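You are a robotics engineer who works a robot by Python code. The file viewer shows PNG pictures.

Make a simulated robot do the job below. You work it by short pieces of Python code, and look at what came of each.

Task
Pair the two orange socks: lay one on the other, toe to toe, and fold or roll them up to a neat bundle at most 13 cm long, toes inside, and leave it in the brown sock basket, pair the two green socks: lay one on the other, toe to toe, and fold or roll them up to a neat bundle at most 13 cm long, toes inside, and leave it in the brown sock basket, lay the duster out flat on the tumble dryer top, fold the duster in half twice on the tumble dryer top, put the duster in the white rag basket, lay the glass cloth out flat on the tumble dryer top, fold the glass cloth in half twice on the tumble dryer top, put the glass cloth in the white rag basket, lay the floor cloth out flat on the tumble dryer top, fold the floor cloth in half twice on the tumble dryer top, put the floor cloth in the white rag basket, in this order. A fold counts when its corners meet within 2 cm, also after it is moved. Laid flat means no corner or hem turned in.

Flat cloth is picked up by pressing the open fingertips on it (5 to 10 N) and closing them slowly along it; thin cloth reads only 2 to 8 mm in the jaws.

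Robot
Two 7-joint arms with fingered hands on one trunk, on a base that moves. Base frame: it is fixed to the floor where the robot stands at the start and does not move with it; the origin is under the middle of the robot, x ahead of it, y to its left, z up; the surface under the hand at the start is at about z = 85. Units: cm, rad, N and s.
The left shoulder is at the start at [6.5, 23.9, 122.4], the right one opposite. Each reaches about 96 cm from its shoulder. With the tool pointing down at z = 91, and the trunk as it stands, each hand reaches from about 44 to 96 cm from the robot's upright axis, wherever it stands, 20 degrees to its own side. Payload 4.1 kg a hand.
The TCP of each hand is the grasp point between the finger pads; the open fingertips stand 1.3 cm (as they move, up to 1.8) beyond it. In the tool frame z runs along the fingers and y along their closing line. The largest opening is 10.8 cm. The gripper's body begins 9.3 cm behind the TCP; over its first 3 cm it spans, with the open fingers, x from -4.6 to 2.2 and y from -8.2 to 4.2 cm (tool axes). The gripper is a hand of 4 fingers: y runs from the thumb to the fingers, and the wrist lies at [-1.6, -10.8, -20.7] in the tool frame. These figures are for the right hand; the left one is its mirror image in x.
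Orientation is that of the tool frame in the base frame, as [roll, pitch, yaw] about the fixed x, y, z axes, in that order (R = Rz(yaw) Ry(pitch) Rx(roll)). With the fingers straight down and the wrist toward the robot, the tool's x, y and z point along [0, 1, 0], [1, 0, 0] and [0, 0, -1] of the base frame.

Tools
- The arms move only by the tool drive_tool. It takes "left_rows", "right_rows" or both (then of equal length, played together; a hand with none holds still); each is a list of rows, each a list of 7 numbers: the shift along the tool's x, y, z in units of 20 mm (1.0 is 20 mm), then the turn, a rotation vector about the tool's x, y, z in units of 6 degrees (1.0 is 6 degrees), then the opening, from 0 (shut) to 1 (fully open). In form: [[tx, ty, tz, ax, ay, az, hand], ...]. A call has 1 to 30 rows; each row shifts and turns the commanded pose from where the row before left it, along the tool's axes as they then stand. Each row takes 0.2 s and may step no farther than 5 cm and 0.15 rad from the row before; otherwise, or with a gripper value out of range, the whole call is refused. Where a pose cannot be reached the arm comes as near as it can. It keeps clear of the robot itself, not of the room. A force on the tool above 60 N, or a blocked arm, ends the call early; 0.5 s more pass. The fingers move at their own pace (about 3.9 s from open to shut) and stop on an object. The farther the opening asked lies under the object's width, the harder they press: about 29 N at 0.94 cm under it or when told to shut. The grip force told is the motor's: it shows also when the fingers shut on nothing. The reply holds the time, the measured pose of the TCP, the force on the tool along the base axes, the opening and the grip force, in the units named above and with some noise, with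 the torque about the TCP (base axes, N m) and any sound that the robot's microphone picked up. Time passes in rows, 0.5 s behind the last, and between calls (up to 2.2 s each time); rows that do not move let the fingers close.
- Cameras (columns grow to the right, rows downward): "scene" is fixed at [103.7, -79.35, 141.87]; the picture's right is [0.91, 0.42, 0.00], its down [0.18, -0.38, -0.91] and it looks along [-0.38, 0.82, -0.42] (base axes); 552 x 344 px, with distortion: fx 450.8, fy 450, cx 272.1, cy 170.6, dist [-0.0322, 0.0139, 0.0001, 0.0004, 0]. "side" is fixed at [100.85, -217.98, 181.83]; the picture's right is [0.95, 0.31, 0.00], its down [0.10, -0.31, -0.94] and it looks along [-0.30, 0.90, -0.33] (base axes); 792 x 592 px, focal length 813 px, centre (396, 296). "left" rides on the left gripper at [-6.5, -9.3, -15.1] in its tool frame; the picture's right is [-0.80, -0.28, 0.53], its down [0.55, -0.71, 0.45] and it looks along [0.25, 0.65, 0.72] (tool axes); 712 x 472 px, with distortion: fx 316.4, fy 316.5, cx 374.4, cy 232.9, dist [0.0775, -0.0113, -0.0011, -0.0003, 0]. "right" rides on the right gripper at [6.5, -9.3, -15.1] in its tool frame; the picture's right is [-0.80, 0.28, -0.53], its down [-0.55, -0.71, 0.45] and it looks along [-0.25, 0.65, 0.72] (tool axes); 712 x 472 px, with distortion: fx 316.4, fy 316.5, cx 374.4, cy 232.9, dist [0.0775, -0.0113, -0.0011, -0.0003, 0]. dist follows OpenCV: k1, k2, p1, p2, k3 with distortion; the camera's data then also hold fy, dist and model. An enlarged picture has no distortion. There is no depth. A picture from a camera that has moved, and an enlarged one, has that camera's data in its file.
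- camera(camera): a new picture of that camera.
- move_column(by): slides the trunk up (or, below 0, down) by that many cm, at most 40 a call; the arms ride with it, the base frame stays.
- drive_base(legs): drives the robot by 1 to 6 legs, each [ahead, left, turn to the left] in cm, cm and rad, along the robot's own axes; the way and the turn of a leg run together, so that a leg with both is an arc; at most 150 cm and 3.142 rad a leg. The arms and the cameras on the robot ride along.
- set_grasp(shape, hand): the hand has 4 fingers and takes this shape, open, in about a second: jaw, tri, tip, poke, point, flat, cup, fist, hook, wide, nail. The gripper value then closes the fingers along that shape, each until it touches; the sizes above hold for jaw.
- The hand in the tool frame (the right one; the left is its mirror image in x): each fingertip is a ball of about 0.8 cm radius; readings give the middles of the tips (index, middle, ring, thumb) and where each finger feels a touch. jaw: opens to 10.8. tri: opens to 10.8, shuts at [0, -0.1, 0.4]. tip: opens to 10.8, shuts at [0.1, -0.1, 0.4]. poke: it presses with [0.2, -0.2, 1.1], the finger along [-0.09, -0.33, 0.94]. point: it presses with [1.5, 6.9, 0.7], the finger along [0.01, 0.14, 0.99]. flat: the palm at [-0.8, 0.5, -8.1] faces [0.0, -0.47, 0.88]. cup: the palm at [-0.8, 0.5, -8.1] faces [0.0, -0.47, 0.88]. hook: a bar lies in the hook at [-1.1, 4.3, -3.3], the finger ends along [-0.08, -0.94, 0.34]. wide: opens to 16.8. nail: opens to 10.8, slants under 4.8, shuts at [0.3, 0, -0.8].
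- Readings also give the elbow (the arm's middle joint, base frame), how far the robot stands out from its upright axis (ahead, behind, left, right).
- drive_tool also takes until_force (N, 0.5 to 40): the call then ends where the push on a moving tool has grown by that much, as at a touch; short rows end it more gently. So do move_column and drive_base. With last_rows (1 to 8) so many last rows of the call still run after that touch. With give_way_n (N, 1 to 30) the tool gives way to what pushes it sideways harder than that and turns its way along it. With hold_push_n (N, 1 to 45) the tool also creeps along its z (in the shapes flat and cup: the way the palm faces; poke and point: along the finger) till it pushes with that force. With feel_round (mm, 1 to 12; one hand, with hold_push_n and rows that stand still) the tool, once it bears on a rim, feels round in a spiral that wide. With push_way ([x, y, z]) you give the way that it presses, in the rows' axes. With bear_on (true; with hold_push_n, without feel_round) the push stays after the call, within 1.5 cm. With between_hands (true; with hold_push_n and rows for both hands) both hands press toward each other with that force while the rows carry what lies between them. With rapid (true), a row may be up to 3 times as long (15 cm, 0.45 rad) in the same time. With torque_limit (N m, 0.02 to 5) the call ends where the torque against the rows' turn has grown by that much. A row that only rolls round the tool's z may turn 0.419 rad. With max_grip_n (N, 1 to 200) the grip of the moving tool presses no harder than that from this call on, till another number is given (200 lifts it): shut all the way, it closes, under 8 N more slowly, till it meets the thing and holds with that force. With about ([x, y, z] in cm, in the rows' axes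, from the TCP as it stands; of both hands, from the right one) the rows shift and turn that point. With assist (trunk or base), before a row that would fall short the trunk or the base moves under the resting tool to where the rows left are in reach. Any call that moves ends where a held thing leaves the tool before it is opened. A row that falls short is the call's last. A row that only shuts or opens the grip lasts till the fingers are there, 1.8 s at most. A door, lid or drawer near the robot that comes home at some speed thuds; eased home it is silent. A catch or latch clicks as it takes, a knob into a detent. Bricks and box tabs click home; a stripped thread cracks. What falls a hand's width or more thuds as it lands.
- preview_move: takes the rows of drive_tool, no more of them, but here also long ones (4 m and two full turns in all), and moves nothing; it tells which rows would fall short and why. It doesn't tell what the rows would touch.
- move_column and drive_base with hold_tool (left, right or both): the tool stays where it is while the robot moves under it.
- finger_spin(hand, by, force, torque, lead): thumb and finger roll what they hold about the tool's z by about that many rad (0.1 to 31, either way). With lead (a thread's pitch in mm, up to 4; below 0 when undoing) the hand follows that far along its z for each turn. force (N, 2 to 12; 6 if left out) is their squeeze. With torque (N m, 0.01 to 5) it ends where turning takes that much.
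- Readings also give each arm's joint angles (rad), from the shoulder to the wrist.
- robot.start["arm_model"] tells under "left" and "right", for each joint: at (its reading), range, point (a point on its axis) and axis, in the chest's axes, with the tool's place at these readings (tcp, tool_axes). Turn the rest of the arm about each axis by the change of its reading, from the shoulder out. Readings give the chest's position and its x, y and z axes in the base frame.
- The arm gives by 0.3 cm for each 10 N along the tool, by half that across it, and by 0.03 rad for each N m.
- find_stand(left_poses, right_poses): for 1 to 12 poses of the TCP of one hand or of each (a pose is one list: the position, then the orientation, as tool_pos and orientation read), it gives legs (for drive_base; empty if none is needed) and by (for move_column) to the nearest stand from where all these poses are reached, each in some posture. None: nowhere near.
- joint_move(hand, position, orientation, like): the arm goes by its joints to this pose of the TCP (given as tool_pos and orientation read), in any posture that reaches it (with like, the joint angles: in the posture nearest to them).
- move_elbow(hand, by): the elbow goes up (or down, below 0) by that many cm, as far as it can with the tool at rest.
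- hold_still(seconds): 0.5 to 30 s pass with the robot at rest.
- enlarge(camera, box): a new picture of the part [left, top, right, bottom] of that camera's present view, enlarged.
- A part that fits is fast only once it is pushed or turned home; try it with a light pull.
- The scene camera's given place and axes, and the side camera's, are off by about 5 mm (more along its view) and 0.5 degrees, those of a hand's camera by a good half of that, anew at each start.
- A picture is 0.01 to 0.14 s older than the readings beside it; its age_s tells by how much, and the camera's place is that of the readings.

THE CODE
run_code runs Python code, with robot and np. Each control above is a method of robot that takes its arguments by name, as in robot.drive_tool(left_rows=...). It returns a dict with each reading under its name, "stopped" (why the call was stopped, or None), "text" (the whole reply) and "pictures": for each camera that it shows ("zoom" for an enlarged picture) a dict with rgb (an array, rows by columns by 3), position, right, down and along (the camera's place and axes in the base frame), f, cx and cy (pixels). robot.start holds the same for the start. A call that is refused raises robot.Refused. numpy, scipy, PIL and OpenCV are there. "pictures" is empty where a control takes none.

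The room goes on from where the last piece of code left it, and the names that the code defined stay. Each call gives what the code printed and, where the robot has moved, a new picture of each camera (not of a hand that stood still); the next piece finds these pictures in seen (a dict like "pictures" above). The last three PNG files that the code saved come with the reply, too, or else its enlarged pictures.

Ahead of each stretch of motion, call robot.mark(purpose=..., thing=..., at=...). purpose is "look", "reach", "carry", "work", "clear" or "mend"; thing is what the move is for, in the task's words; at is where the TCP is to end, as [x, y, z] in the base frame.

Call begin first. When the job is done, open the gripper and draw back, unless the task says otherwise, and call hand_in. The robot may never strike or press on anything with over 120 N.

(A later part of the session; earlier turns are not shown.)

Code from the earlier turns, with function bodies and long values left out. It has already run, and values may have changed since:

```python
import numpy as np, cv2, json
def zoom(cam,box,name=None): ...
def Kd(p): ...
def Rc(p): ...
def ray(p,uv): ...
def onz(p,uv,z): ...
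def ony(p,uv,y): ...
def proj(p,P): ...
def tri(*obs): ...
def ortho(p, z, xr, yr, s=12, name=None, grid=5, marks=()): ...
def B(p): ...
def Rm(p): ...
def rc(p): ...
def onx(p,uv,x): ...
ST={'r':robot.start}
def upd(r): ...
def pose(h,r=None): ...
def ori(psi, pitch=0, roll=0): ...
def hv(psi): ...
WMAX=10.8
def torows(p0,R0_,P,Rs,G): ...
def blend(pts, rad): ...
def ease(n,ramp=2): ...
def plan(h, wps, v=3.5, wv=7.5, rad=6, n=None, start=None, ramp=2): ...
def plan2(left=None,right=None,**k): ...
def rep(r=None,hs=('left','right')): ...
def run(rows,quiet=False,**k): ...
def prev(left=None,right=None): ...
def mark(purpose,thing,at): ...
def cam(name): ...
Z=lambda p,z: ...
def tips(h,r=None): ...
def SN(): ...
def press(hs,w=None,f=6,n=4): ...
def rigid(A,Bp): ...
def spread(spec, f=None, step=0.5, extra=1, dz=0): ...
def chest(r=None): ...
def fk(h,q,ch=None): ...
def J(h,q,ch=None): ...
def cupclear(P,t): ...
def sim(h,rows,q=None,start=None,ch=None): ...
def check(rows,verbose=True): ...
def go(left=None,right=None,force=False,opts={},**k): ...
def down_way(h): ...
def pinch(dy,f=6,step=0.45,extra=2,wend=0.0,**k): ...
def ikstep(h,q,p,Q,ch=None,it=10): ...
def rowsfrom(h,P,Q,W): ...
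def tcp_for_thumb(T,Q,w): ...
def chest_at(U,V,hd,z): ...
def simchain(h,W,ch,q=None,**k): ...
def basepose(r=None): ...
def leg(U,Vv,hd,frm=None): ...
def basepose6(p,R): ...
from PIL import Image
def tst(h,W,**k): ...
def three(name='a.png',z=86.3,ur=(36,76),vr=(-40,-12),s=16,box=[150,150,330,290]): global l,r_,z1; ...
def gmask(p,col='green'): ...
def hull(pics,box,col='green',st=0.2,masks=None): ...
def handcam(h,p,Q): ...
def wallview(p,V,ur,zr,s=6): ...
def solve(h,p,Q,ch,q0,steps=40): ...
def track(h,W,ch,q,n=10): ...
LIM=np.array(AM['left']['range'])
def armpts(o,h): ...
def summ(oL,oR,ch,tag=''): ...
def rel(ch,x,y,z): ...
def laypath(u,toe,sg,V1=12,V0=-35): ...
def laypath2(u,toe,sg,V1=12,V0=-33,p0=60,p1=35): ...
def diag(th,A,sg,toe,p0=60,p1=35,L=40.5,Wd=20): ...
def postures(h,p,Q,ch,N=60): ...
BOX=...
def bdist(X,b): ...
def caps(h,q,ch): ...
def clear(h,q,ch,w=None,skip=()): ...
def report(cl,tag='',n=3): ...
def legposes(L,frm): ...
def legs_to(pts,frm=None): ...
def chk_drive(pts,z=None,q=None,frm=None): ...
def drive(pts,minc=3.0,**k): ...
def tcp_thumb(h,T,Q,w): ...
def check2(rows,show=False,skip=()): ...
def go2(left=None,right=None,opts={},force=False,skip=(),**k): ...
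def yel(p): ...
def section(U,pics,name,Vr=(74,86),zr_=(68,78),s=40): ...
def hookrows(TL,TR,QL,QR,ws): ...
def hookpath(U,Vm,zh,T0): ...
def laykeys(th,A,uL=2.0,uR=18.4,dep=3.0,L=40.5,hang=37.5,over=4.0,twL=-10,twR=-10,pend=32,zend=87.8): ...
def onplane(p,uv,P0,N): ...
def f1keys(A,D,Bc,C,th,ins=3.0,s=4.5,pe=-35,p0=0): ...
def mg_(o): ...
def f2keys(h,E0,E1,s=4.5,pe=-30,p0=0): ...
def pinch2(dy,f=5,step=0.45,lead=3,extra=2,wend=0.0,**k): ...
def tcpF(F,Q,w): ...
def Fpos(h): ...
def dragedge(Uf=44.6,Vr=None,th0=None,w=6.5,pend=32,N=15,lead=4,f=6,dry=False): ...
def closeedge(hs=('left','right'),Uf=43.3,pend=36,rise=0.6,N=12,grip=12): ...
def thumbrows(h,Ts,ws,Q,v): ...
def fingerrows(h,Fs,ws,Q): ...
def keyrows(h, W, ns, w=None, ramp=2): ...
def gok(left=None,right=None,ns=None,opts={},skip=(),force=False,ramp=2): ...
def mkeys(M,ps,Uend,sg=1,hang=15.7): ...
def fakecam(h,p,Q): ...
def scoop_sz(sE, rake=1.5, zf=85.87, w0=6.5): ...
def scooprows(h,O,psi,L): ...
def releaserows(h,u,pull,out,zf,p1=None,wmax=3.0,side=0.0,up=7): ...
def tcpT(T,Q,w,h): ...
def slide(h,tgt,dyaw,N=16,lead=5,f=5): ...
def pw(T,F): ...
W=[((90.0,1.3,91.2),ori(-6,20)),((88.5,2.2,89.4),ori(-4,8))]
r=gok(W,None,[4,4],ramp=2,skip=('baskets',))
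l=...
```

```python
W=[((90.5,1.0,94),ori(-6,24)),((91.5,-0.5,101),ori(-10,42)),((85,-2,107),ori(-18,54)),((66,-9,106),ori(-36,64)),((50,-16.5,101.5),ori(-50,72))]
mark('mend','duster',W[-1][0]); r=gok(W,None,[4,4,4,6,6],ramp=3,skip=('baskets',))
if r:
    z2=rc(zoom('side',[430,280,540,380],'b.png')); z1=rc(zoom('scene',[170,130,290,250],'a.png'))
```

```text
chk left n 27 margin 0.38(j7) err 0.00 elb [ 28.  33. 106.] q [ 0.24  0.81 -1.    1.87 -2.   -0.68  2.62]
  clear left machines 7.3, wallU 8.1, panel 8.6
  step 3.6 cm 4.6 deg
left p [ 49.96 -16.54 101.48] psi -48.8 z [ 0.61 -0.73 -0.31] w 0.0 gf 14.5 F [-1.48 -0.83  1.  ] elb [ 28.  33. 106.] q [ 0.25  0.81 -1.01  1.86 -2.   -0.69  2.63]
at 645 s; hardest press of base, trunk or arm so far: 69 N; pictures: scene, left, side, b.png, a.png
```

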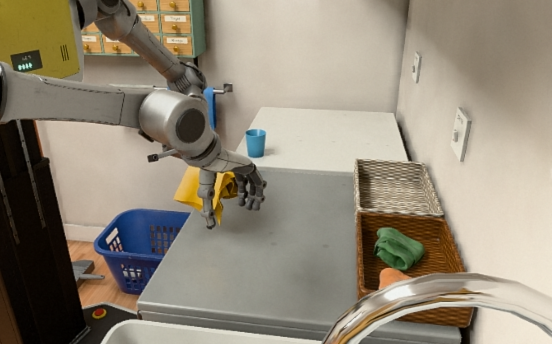

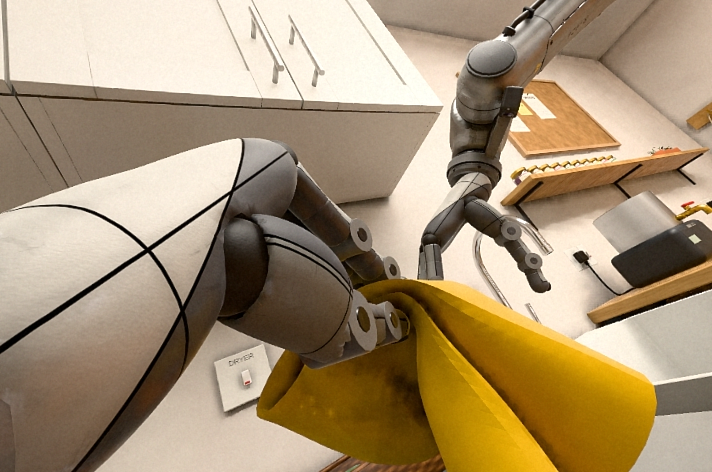

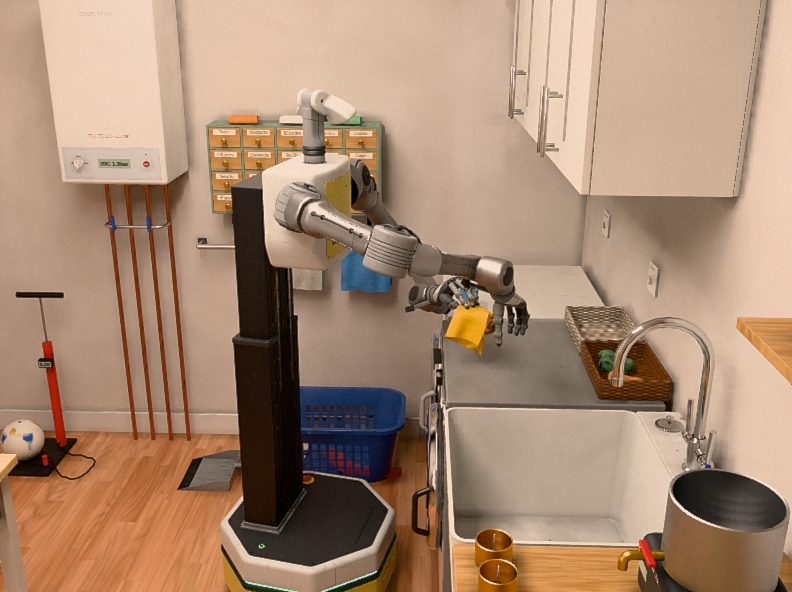

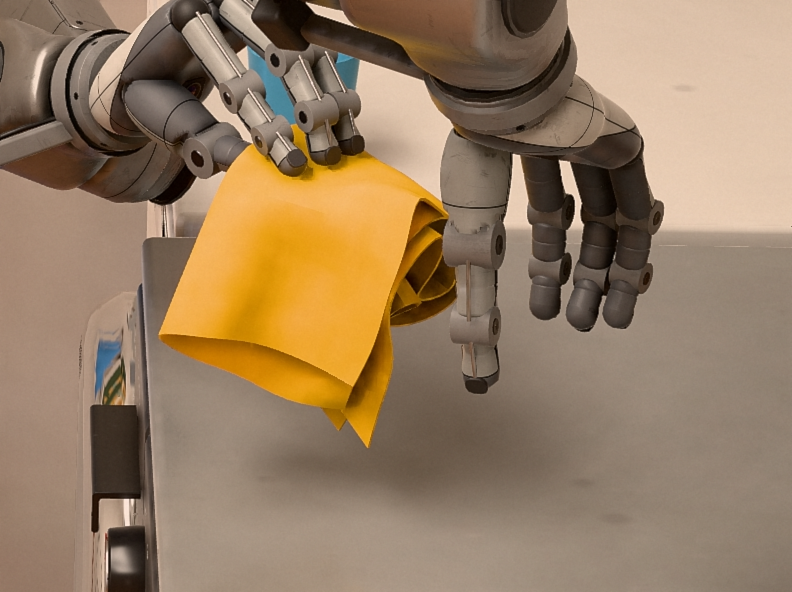

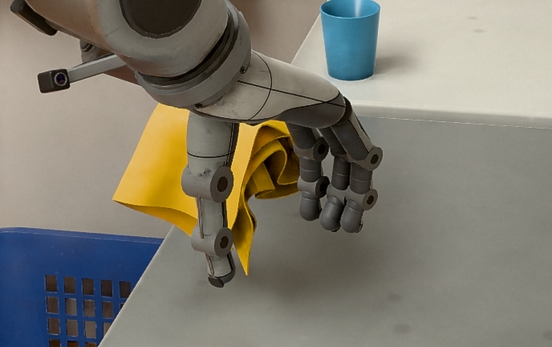

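```python
W=[((50.8,-15.6,98.2),ori(-50,72)),((54.5,-11.8,95.6),ori(-50,68)),((58.5,-7.2,92.8),ori(-50,58)),((61,-2.5,90.0),ori(-50,46))]
mark('mend','duster',W[-1][0]); r=gok(W,None,[3,5,5,5],ramp=2)
if r:
    z2=rc(zoom('side',[455,305,555,380],'b.png')); z3=rc(zoom('right',[130,0,390,170],'a.png'))
```

```text
chk left n 20 margin 0.00(j7) err 0.00 elb [ 38.  37. 120.] q [ 0.65  1.13 -1.47  1.59 -1.82 -0.65  3.  ]
  clear left cup 0.3, machines 1.8, panel 4.1
  step 1.4 cm 2.4 deg
NOT MOVED
at 645 s; hardest press of base, trunk or arm so far: 69 N; pictures: scene, side
```

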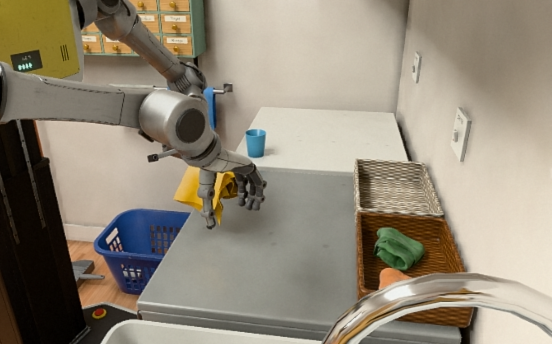

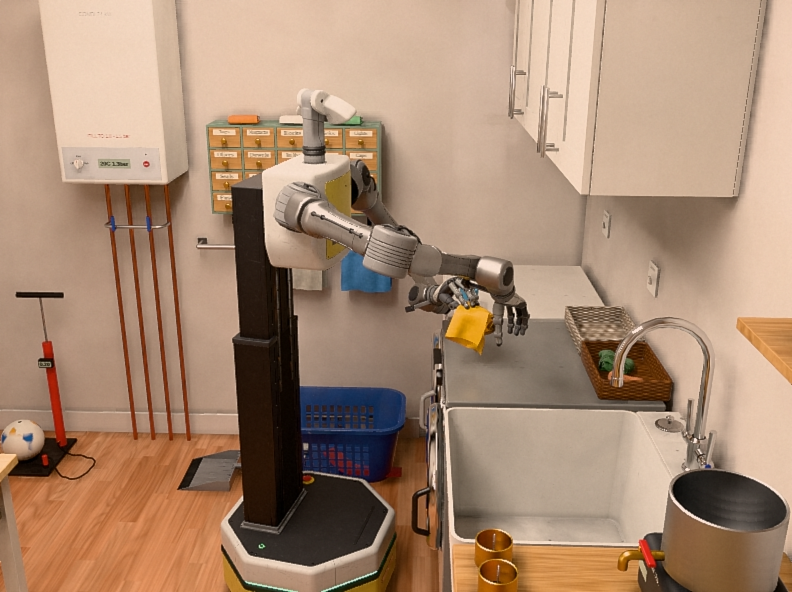

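```python
W=[((49.8,-18.0,98.8),ori(-47,66)),((53.0,-15.0,96.0),ori(-46,58)),((56.8,-10.8,93.0),ori(-46,46)),((59.3,-6.5,90.0),ori(-46,34))]
mark('mend','duster',W[-1][0]); r=gok(W,None,[3,5,5,5],ramp=2)
if r:
    z2=rc(zoom('side',[455,305,555,380],'b.png')); z3=rc(zoom('right',[130,0,390,170],'a.png'))
```

```text
chk left n 20 margin 0.39(j7) err 0.00 elb [ 31.  37. 112.] q [ 0.32  0.98 -1.04  1.78 -1.07 -0.28  1.99]
  clear left machines 6.9, cup 7.4, panel 8.5
  step 1.3 cm 2.4 deg
left p [59.38 -6.37 90.13] psi -46.0 z [ 0.39 -0.4  -0.83] w 0.0 gf 14.8 F [ 0.18 -2.33 -1.  ] elb [ 31.  37. 111.] q [ 0.32  0.98 -1.03  1.78 -1.05 -0.28  1.97]
at 649 s; hardest press of base, trunk or arm so far: 69 N; pictures: scene, left, side, b.png, a.png
```

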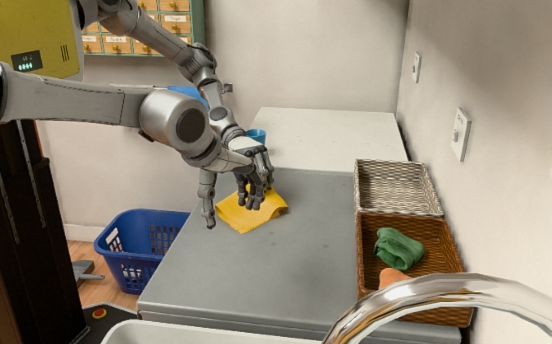

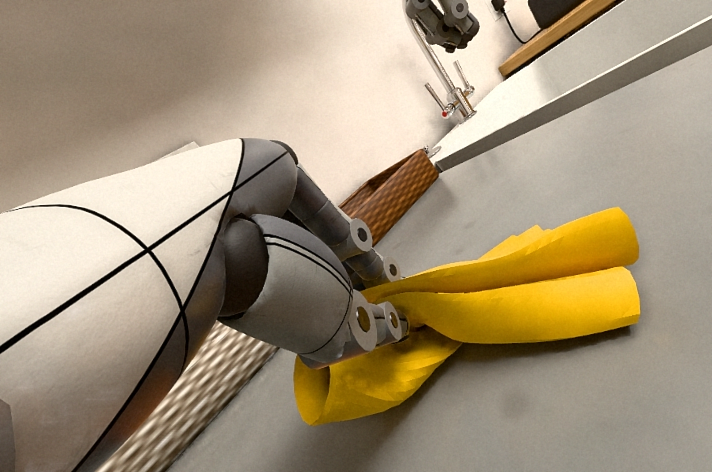

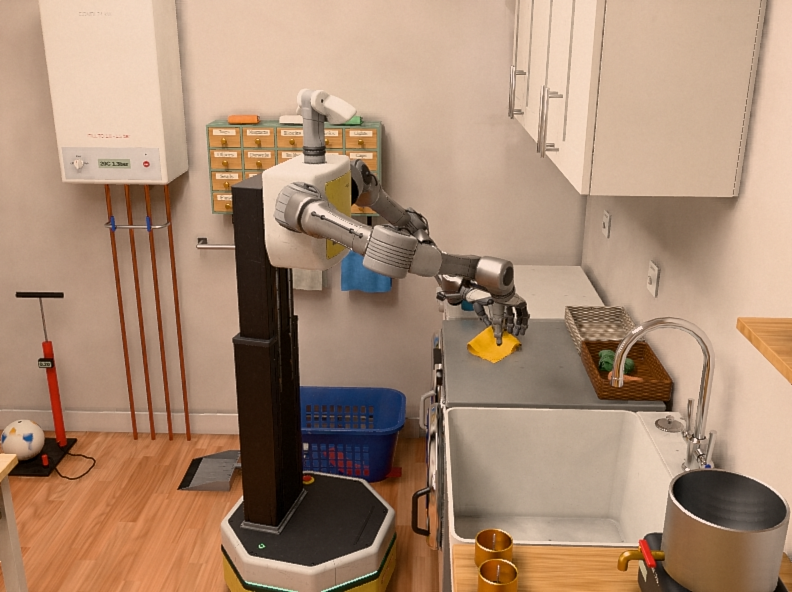

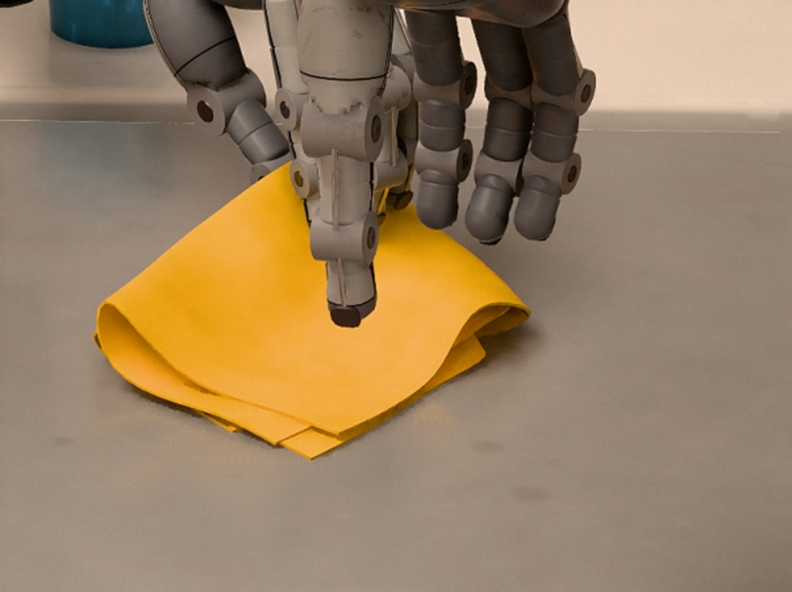

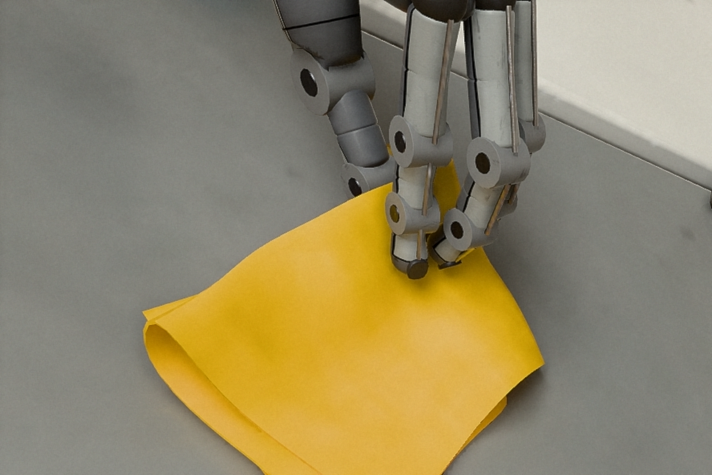

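```python
WL=[((60.5,-9.5,95),ori(-46,42)),((61,-16,100.5),ori(-46,50)),((61.5,-25,101.5),ori(-46,52))]
WR=[((54,-36,100),ori(55,2)),((47,-39,99.5),ori(50,6)),((43,-40,99),ori(46,10))]
mark('mend','duster',WL[-1][0]); r=gok(WL,WR,[4,4,5],ramp=3)
if r:
    z2=rc(zoom('side',[460,290,560,380],'b.png')); z1=rc(zoom('scene',[200,160,320,270],'a.png'))
```

```text
chk left n 16 margin 0.66(j4) err 0.00 elb [ 37.  24. 106.] q [ 0.53  0.63 -1.08  1.76 -1.01 -0.52  1.8 ]
  clear left cup 7.4, machines 9.2, panel 12.3
 chk right n 16 margin 0.15(j4) err 0.00 elb [ 10. -74. 128.] q [ 0.73  1.37 -1.31  2.37  0.64 -0.44  0.52]
  clear right sink 10.0, machines 19.8, cupboard 19.9
  step 2.2 cm 2.0 deg
left p [ 61.53 -25.02 101.42] psi -46.1 z [ 0.55 -0.56 -0.62] w 0.0 gf 14.2 F [ 1.08 -2.07  0.1 ] elb [ 37.  25. 106.] q [ 0.52  0.63 -1.07  1.75 -1.01 -0.51  1.8 ]
right p [ 43.01 -39.92  99.03] psi 45.9 z [ 0.12  0.12 -0.99] w 7.52 gf 0.1 F [ 0.22 -1.83 -3.2 ] elb [ 10. -73. 128.] q [ 0.72  1.36 -1.3   2.37  0.65 -0.46  0.51]
at 654 s; hardest press of base, trunk or arm so far: 69 N; pictures: scene, right, left, side, b.png, a.png
```

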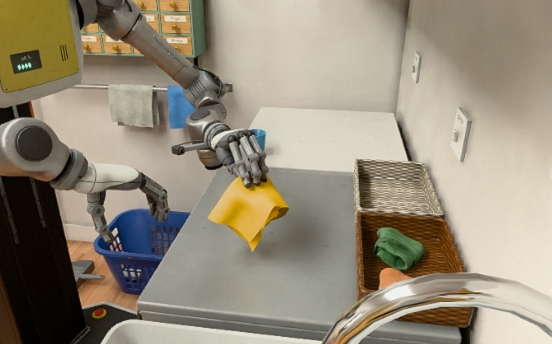

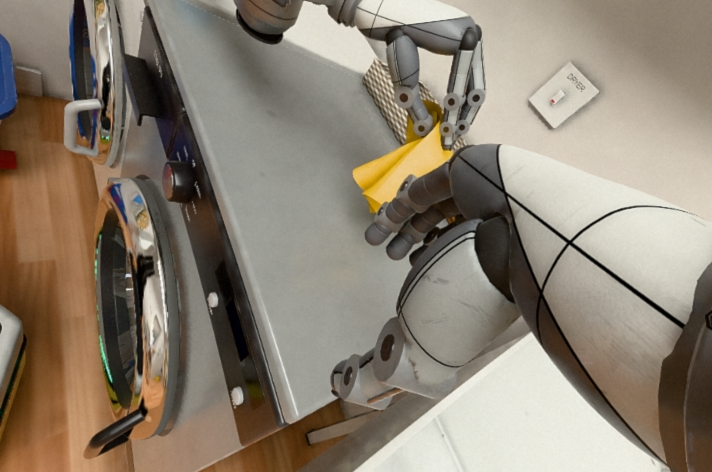

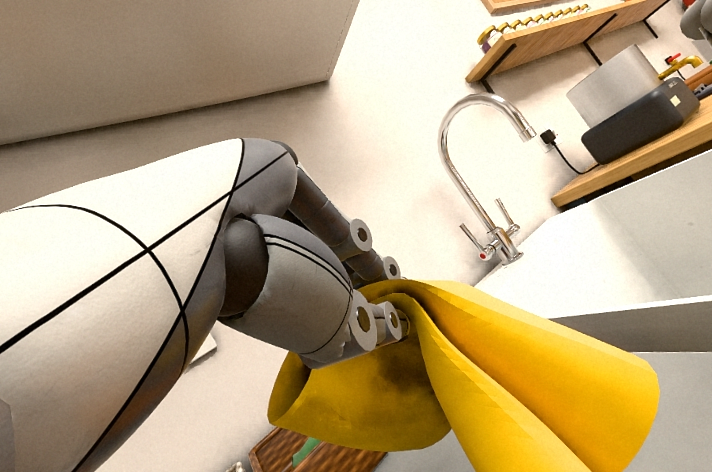

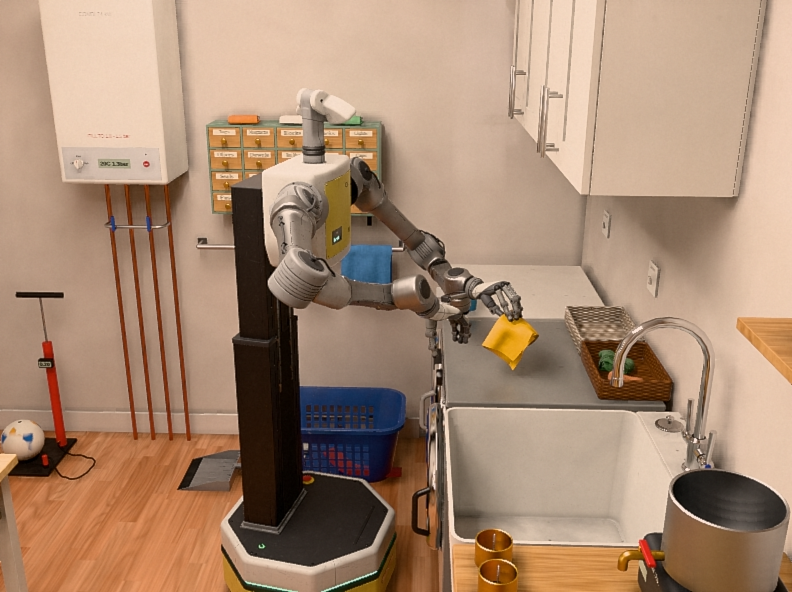

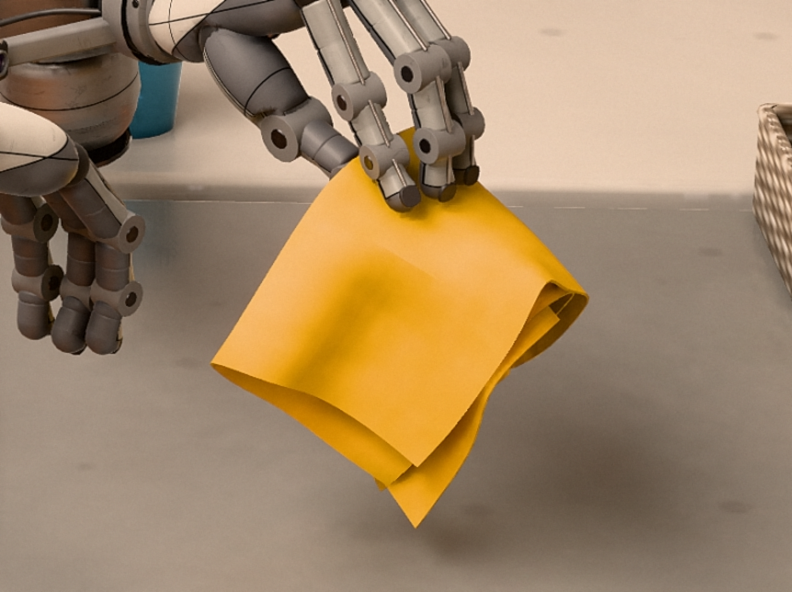

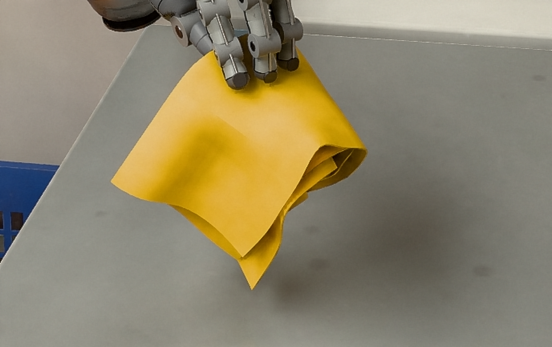

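```python
W=[((61.0,-23.3,98.3),ori(-46,50)),((59.5,-18,96),ori(-46,46)),((57.6,-12.3,93),ori(-46,42)),((55.8,-7,90.3),ori(-46,37)),((54.4,-3,88.3),ori(-46,33))]
mark('mend','duster',W[-1][0]); r=gok(W,None,[3,4,4,4,4],ramp=2)
if r:
    z2=rc(zoom('side',[440,300,540,375],'b.png')); z1=rc(zoom('scene',[190,150,310,245],'a.png'))
```

```text
chk left n 21 margin 0.68(j4) err 0.00 elb [ 25.  40. 111.] q [ 0.13  1.01 -0.91  1.83 -1.27 -0.23  2.11]
  clear left cup 6.3, machines 7.3, panel 10.4
  step 1.7 cm 1.3 deg
left p [54.39 -3.13 88.23] psi -45.8 z [ 0.38 -0.4  -0.84] w 0.0 gf 13.6 F [-0.32  0.71  1.2 ] elb [ 25.  40. 111.] q [ 0.13  1.01 -0.91  1.83 -1.26 -0.22  2.1 ]
at 660 s; hardest press of base, trunk or arm so far: 69 N; pictures: scene, left, side, b.png, a.png
```

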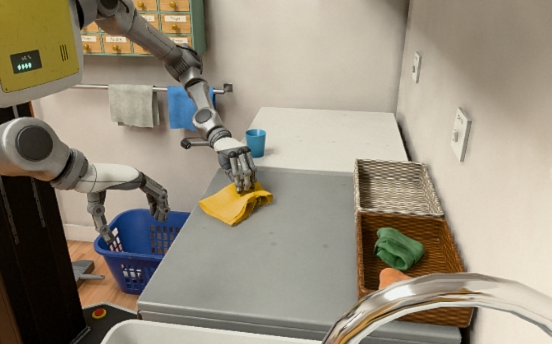

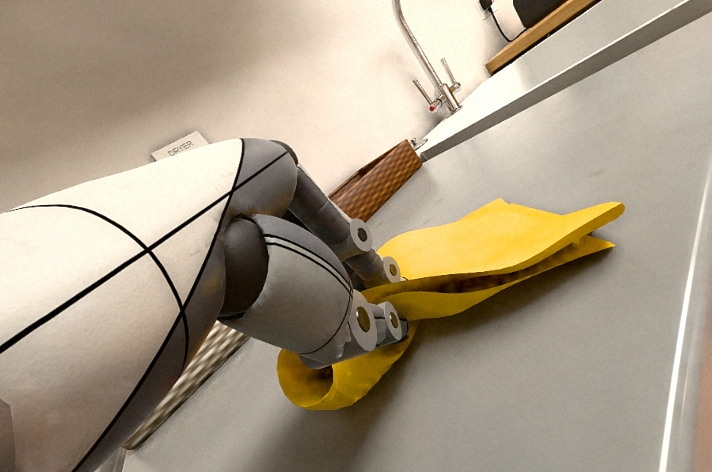

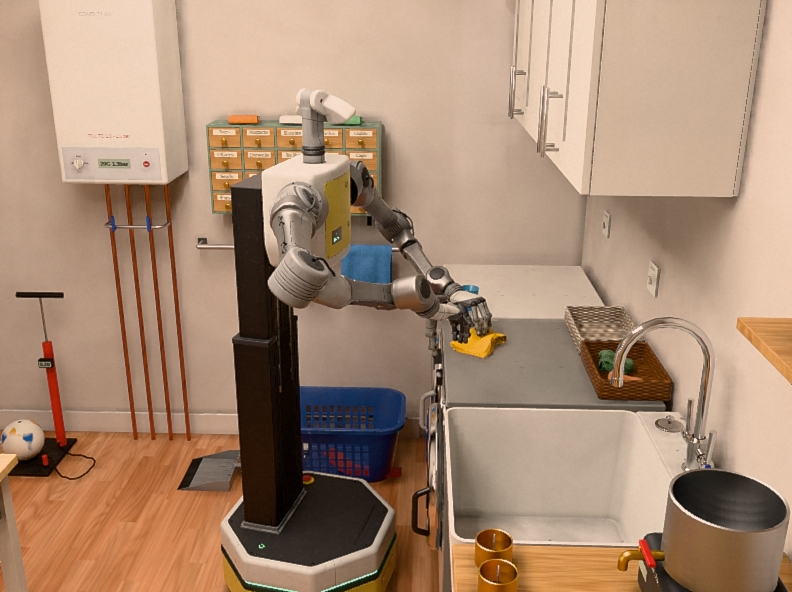

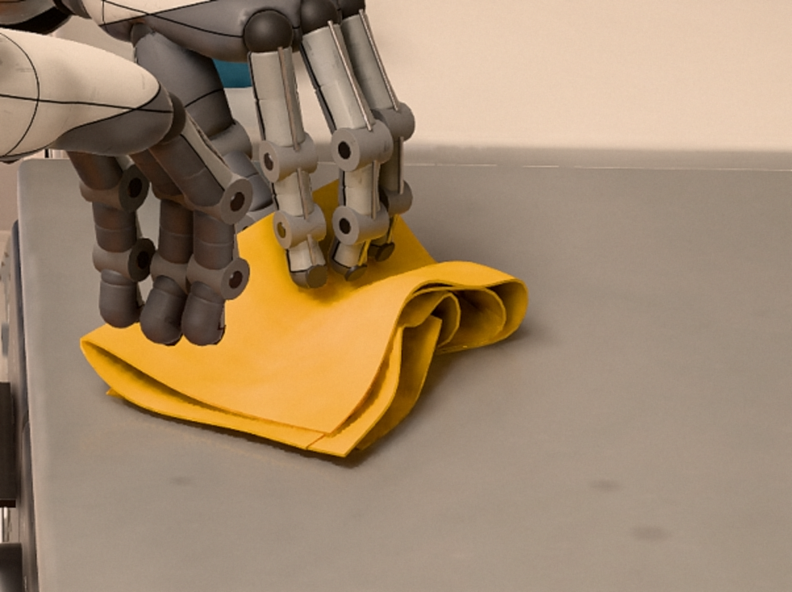

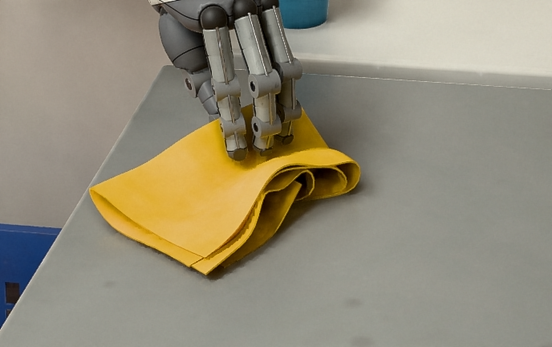

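```python
z1=rc(zoom('scene',[215,205,255,235],'a.png')); z3=rc(zoom('right',[250,60,370,170],'b.png')); zl=rc(zoom('left',[470,180,640,280],'c.png'))
```

```text
at 660 s; hardest press of base, trunk or arm so far: 69 N; pictures: a.png, b.png, c.png
```

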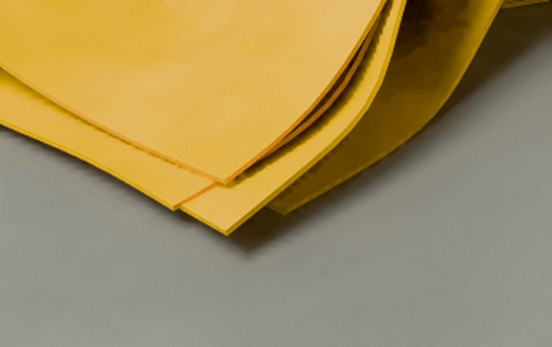

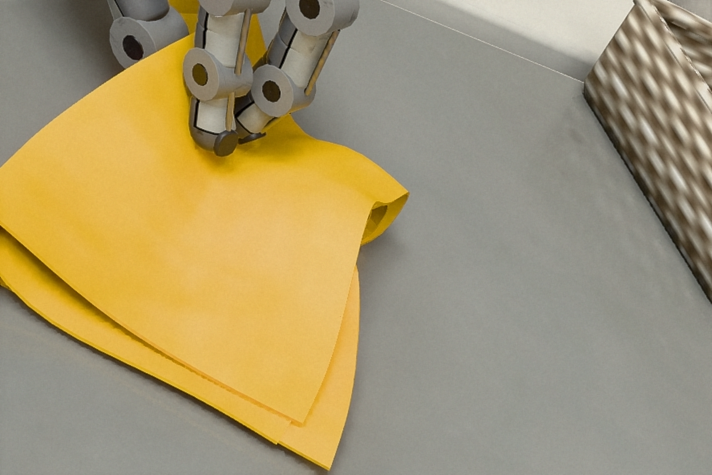

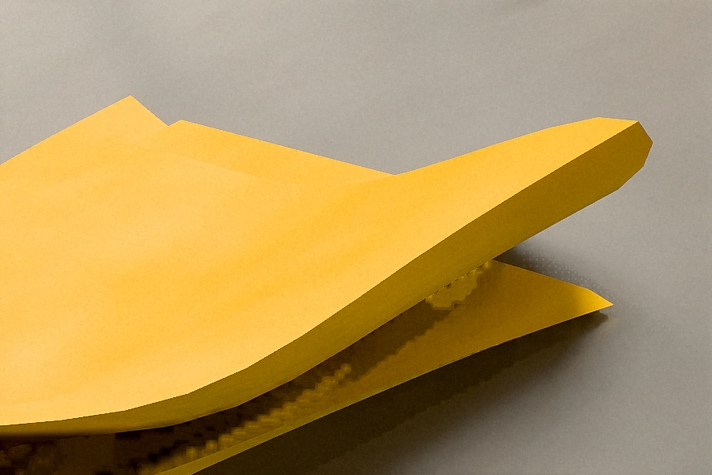

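```python
pL,QL=pose('left'); dd=hv(56)
W=[(pL+2*dd+[0,0,0.1],ori(-46,30)),(pL+4.2*dd,ori(-46,27))]
mark('mend','duster',W[-1][0]); r=gok(W,None,[3,3],ramp=1)
if r:
    z2=rc(zoom('side',[440,300,540,375],'b.png')); z1=rc(zoom('scene',[205,175,285,230],'a.png'))
```

```text
chk left n 7 margin 0.68(j4) err 0.00 elb [ 28.  41. 115.] q [ 0.26  1.13 -1.03  1.82 -1.06 -0.21  2.04]
  clear left cup 4.5, machines 7.3, panel 10.5
  step 0.7 cm 1.1 deg
left p [56.78  0.39 88.26] psi -46.2 z [ 0.32 -0.32 -0.89] w 0.0 gf 13.6 F [-1.4  -0.54  1.3 ] elb [ 29.  41. 115.] q [ 0.26  1.13 -1.04  1.82 -1.04 -0.22  2.02]
at 662 s; hardest press of base, trunk or arm so far: 69 N; pictures: scene, left, side, b.png, a.png
```

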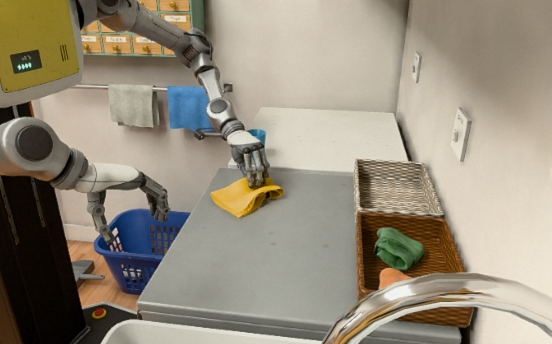

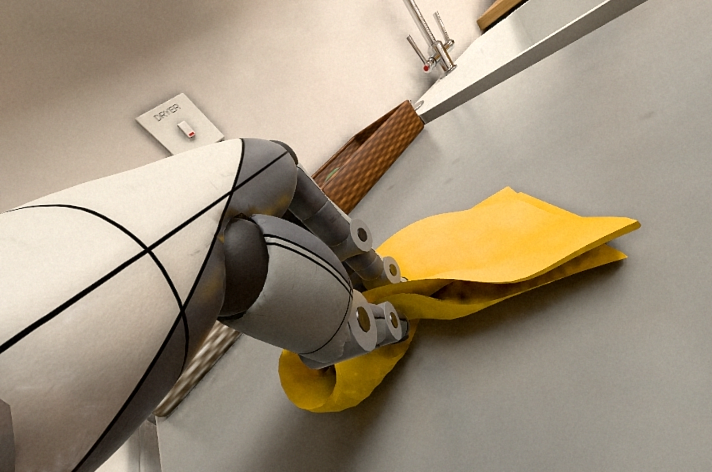

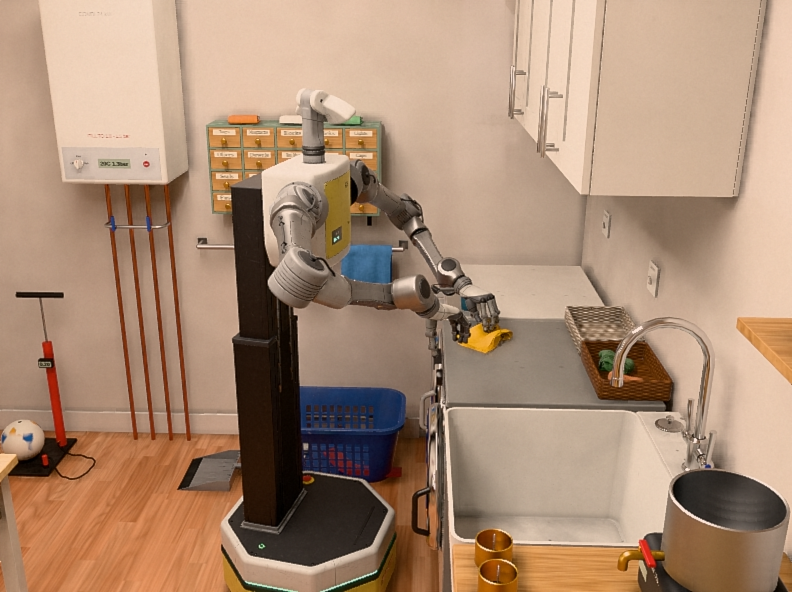

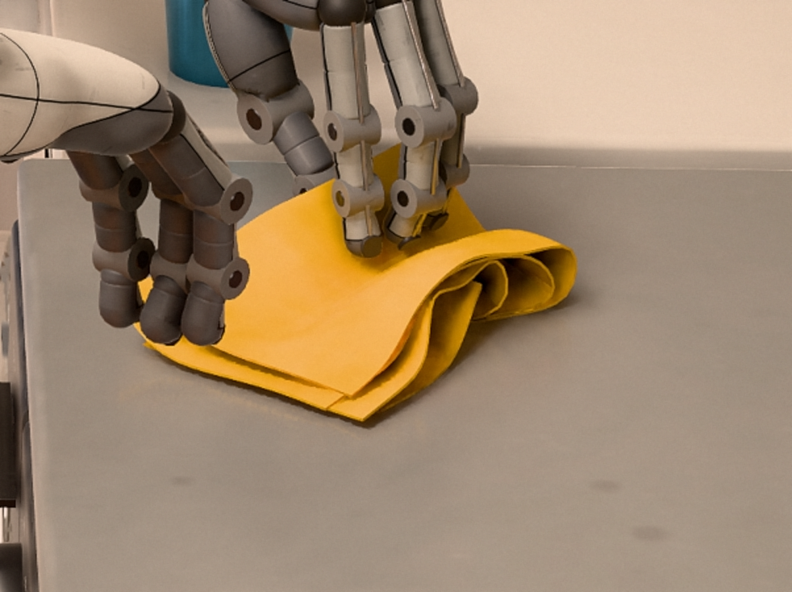

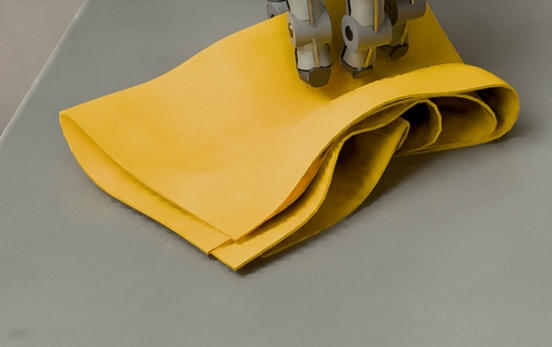

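```python
qR=np.array(ST['r']['right_joint angles']); ch=chest()
def bkeys(ps,ro,U=92.3,V1=-7.0):
    return [((U-22,V1+16,108),ori(ps-25,45,ro)),((U,V1+16.5,105),ori(ps,42,ro)),((U,V1+15.5,101),ori(ps,42,ro)),((U,V1+9,95.5),ori(ps,32,ro)),((U,V1+3,91),ori(ps,20,ro)),((U,V1,88.6),ori(ps,12,ro)),((U,V1-1,97),ori(ps,12,ro))]
for ro in (0,-20,-32):
    S=[((53,-8,87),ori(44,0,0)),((42.5,-20.5,84),ori(44,36,ro*.5)),((42.3,-20.5,83.3),ori(44,56,ro)),((42.6,-20.3,86.8),ori(44,44,ro)),((52,-12,106),ori(44,44,ro))]
    o=track('right',S,ch,qR,n=8); print('roll',ro,'scoop %.1f %.2f j%d'%mg_(o)); report([clear('right',x[0],ch,w=3) for x in o],'R',3)
    for st in ((5,-5,15),(5,-5,28),(5,3,20),(5,3,32)):
        for z in (132.8,120):
            c2=chest_at(st[0]+.6,st[1],st[2],z); s=''
            for ps in (78,90):
                o2=track('right',bkeys(ps,ro),c2,o[-1][0],n=5); s+='  psi%d %.1f %.2f j%d'%(ps,*mg_(o2[4:]))
            print('   ',st,z,s)
```

```text
roll 0 scoop 0.0 0.17 j4
  clear R panel 1.9, machines 2.4, doors 8.3
    (5, -5, 15) 132.8   psi78 15.5 0.00 j3  psi90 35.9 0.00 j3
    (5, -5, 15) 120   psi78 0.0 0.06 j3  psi90 22.0 0.00 j3
    (5, -5, 28) 132.8   psi78 0.0 0.28 j4  psi90 12.4 0.00 j3
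    (5, -5, 28) 120   psi78 0.0 0.25 j4  psi90 0.0 0.33 j4
    (5, 3, 20) 132.8   psi78 2.9 0.00 j3  psi90 25.3 0.00 j3
    (5, 3, 20) 120   psi78 0.0 0.27 j4  psi90 6.5 0.00 j3
    (5, 3, 32) 132.8   psi78 0.0 0.35 j4  psi90 10.8 0.00 j3
    (5, 3, 32) 120   psi78 0.0 0.17 j4  psi90 0.0 0.28 j4
roll -20 scoop 0.0 0.17 j4
  clear R panel 3.1, machines 4.1, doors 8.4
    (5, -5, 15) 132.8   psi78 0.0 0.58 j4  psi90 0.1 0.15 j3
    (5, -5, 15) 120   psi78 0.0 0.23 j3  psi90 0.0 0.21 j3
    (5, -5, 28) 132.8   psi78 0.0 0.42 j4  psi90 0.0 0.43 j4
    (5, -5, 28) 120   psi78 0.0 0.21 j4  psi90 0.0 0.22 j4
    (5, 3, 20) 132.8   psi78 0.0 0.40 j4  psi90 0.0 0.44 j4
    (5, 3, 20) 120   psi78 0.0 0.19 j4  psi90 0.0 0.23 j4
    (5, 3, 32) 132.8   psi78 0.0 0.29 j4  psi90 0.0 0.34 j4
    (5, 3, 32) 120   psi78 0.0 0.06 j4  psi90 0.0 0.12 j4
roll -32 scoop 0.0 0.17 j4
  clear R panel 3.5, machines 4.4, doors 8.4
    (5, -5, 15) 132.8   psi78 0.0 0.63 j2  psi90 0.0 0.60 j4
    (5, -5, 15) 120   psi78 0.0 0.44 j4  psi90 0.0 0.38 j4
    (5, -5, 28) 132.8   psi78 0.0 0.47 j4  psi90 0.0 0.44 j4
    (5, -5, 28) 120   psi78 0.0 0.26 j4  psi90 0.0 0.21 j4
    (5, 3, 20) 132.8   psi78 0.0 0.43 j4  psi90 0.0 0.42 j4
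    (5, 3, 20) 120   psi78 0.0 0.21 j4  psi90 0.0 0.19 j4
    (5, 3, 32) 132.8   psi78 0.0 0.31 j4  psi90 0.0 0.32 j4
    (5, 3, 32) 120   psi78 0.0 0.06 j4  psi90 0.0 0.07 j4
at 662 s; hardest press of base, trunk or arm so far: 69 N; pictures: none, as the robot has not moved
```

```python
T=tips('left')[3]; b=hv(140)
Ts=[T,T+0.2*b,T+0.8*b,T+1.8*b+[0,0,.1],T+2.9*b+[0,0,.6],T+3.7*b+[0,0,2],T+4.2*b+[0,0,4.3]]; ws=[1.5,2.2,2.8,3.2,3.5,3.5,3.5]; Qs=[ori(-46+2*i,27-2.2*i) for i in range(7)]
P=[tcpT(t,q,w,'left') for t,q,w in zip(Ts,Qs,ws)]
rows=rowsfrom('left',P,Qs,ws); rows['left_rows']+=plan('left',[((55,5,99),ori(-24,6),3.5),((55,13,103),ori(-12,0),3.5)],start=(P[-1],Qs[-1]),v=2.8,wv=5,ramp=1)[0]
for x in rows['left_rows'][7:]: x[6]=3.5/WMAX
ok=check2(rows); t=robot.preview_move(**rows)['text']; print(t[:60])
if ok and 'every row' in t:
    mark('clear','duster',(55,13,103)); r=run(rows)
    z1=rc(zoom('scene',[200,165,300,235],'b.png')); r_=cam('right'); l=cam('left'); Image.fromarray(np.hstack([ortho(p,85.8,(42,70),(-20,10),19,grid=2) for p in (r_,z1)])).save('a.png')
```

```text
chk left n 14 margin 0.05(j4) err 0.00 elb [ 31.  44. 139.] q [ 0.96  1.66 -1.6   2.47  0.32 -0.89  1.62]
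  clear left cup 4.6, machines 7.8, panel 12.5
every row is in reach
left fingertips at the last pose, as n
left p [ 54.98  13.08 102.93] psi -12.2 z [-0.   -0.01 -1.  ] w 3.37 gf 0.1 F [-1.42 -1.37  1.  ] elb [ 31.  45. 138.] q [ 0.95  1.67 -1.6   2.47  0.32 -0.88  1.62]
at 666 s; hardest press of base, trunk or arm so far: 69 N; pictures: scene, left, side, b.png, a.png
```

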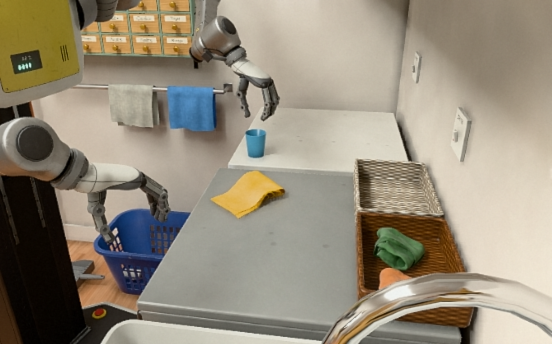

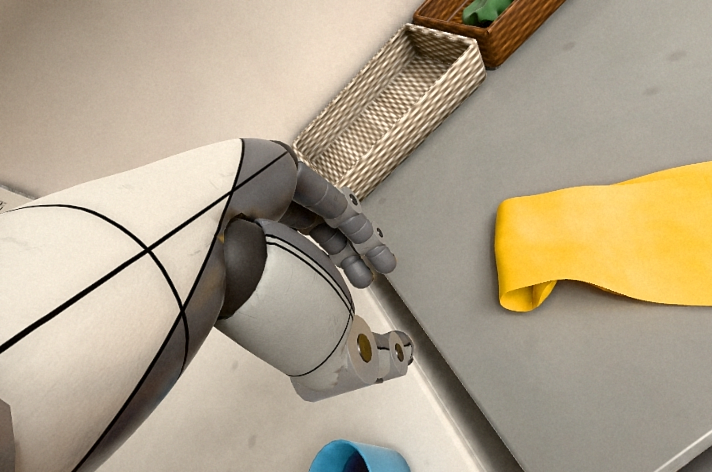

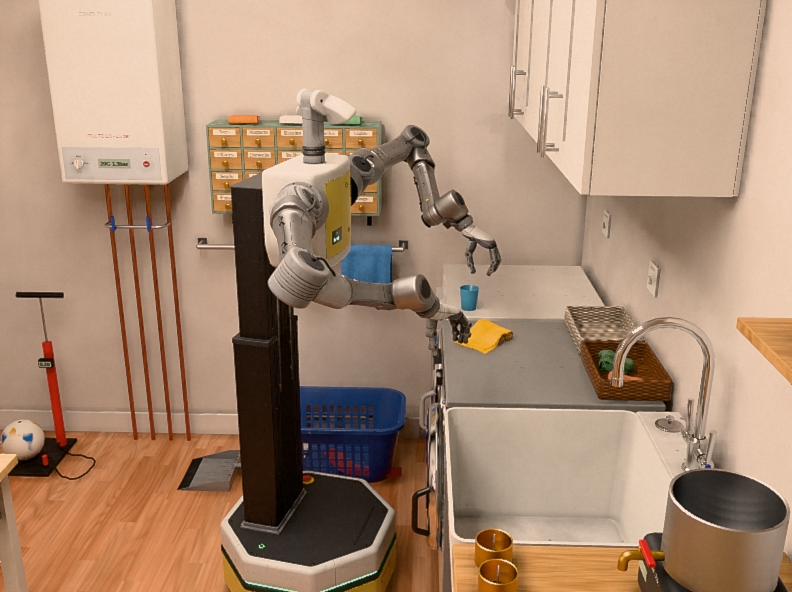

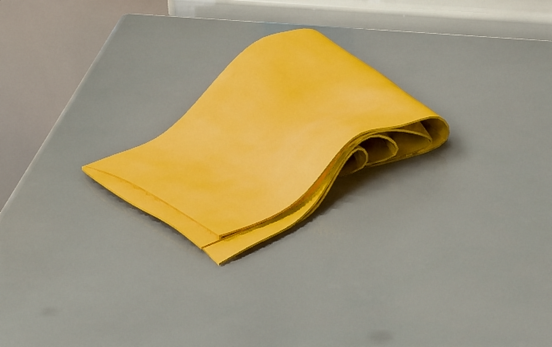

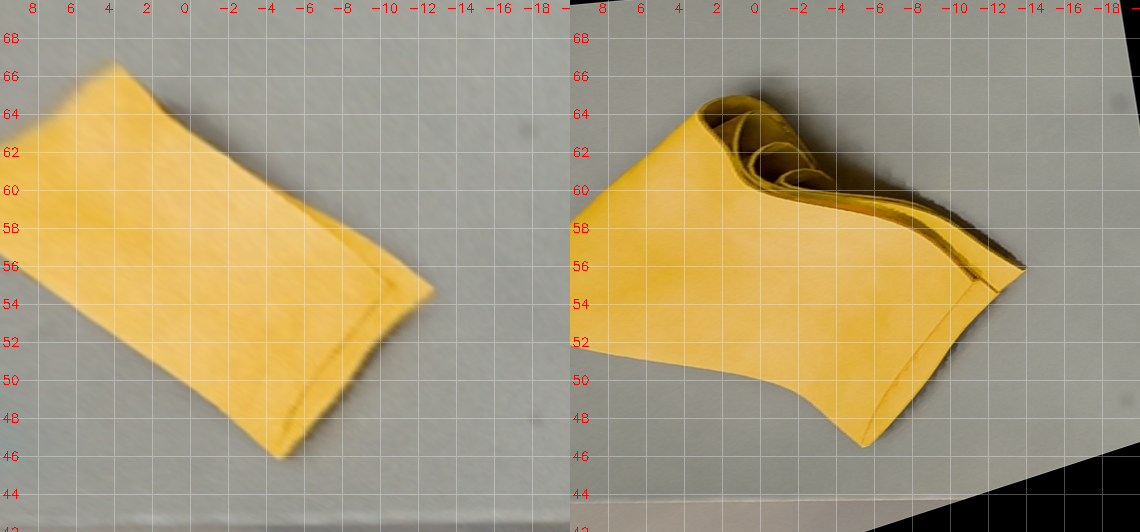

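```python
print(BOX); print(LIM)
rep(); print(basepose(), chest()[0])
three('a.png',z=86.3,ur=(34,76),vr=(-32,16),s=11,box=[150,100,400,290])
Image.fromarray(np.vstack([cam('right')['rgb'],cam('left')['rgb']])).save('b.png')
Image.fromarray(cam('scene')['rgb']).resize((1104,688)).save('c.png')
```

```text
{'wallL': ((-300, 200), (91, 200), (0, 300)), 'cabinet': ((-53, 20), (71, 95), (104, 147)), 'brackets': ((-44, 17), (76, 95), (99, 105)), 'boiler': ((-115, -57), (56, 95), (118, 220)), 'pipes': ((-98, -67), (83, 95), (0, 120)), 'rail': ((-59, 29), (78.5, 95), (89.5, 94)), 'machines': ((42.5, 110), (-47, 80), (0, 85)), 'doors': ((33, 43), (-45, 75), (20, 72)), 'panel': ((39, 43), (-45, 80), (72, 82.5)), 'sink': ((41, 110), (-250, -47), (0, 88)), 'cup': ((48, 56.5), (22, 31), (85, 93.5)), 'cupboard': ((65.5, 110), (-140, 95), (145, 260)), 'baskets': ((82.5, 102), (-43, 15.5), (85, 91.5)), 'wallU': ((102, 200), (-300, 200), (0, 300)), 'tap': ((66, 92), (-84, -72), (88, 123)), 'laundry': ((-31, 29), (45, 90), (0, 33)), 'table': ((-200, -56), (-135, -74), (0, 95))}
[[-1.15  2.97]
 [-0.4   2.57]
 [-2.57  2.57]
 [ 0.03  2.51]
 [-2.86  2.86]
 [-2.01  2.01]
 [-3.    3.  ]]
left p [ 54.98  13.08 102.93] psi -12.2 z [-0.   -0.01 -1.  ] w 3.37 gf 0.1 F [-1.42 -1.37  1.  ] elb [ 31.  45. 138.] q [ 0.95  1.67 -1.6   2.47  0.32 -0.88  1.62]
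right p [ 43.04 -39.84  99.03] psi 45.9 z [ 0.12  0.12 -0.99] w 7.52 gf 0.1 F [ 0.99 -0.9  -4.4 ] elb [ 10. -73. 128.] q [ 0.72  1.36 -1.3   2.37  0.65 -0.46  0.51]
(np.float64(-0.018357273394972187), np.float64(-10.626516974555374), np.float64(-12.506027906293555)) [  0.79 -10.98 132.73]
at 666 s; hardest press of base, trunk or arm so far: 69 N; pictures: a.png, b.png, c.png
```

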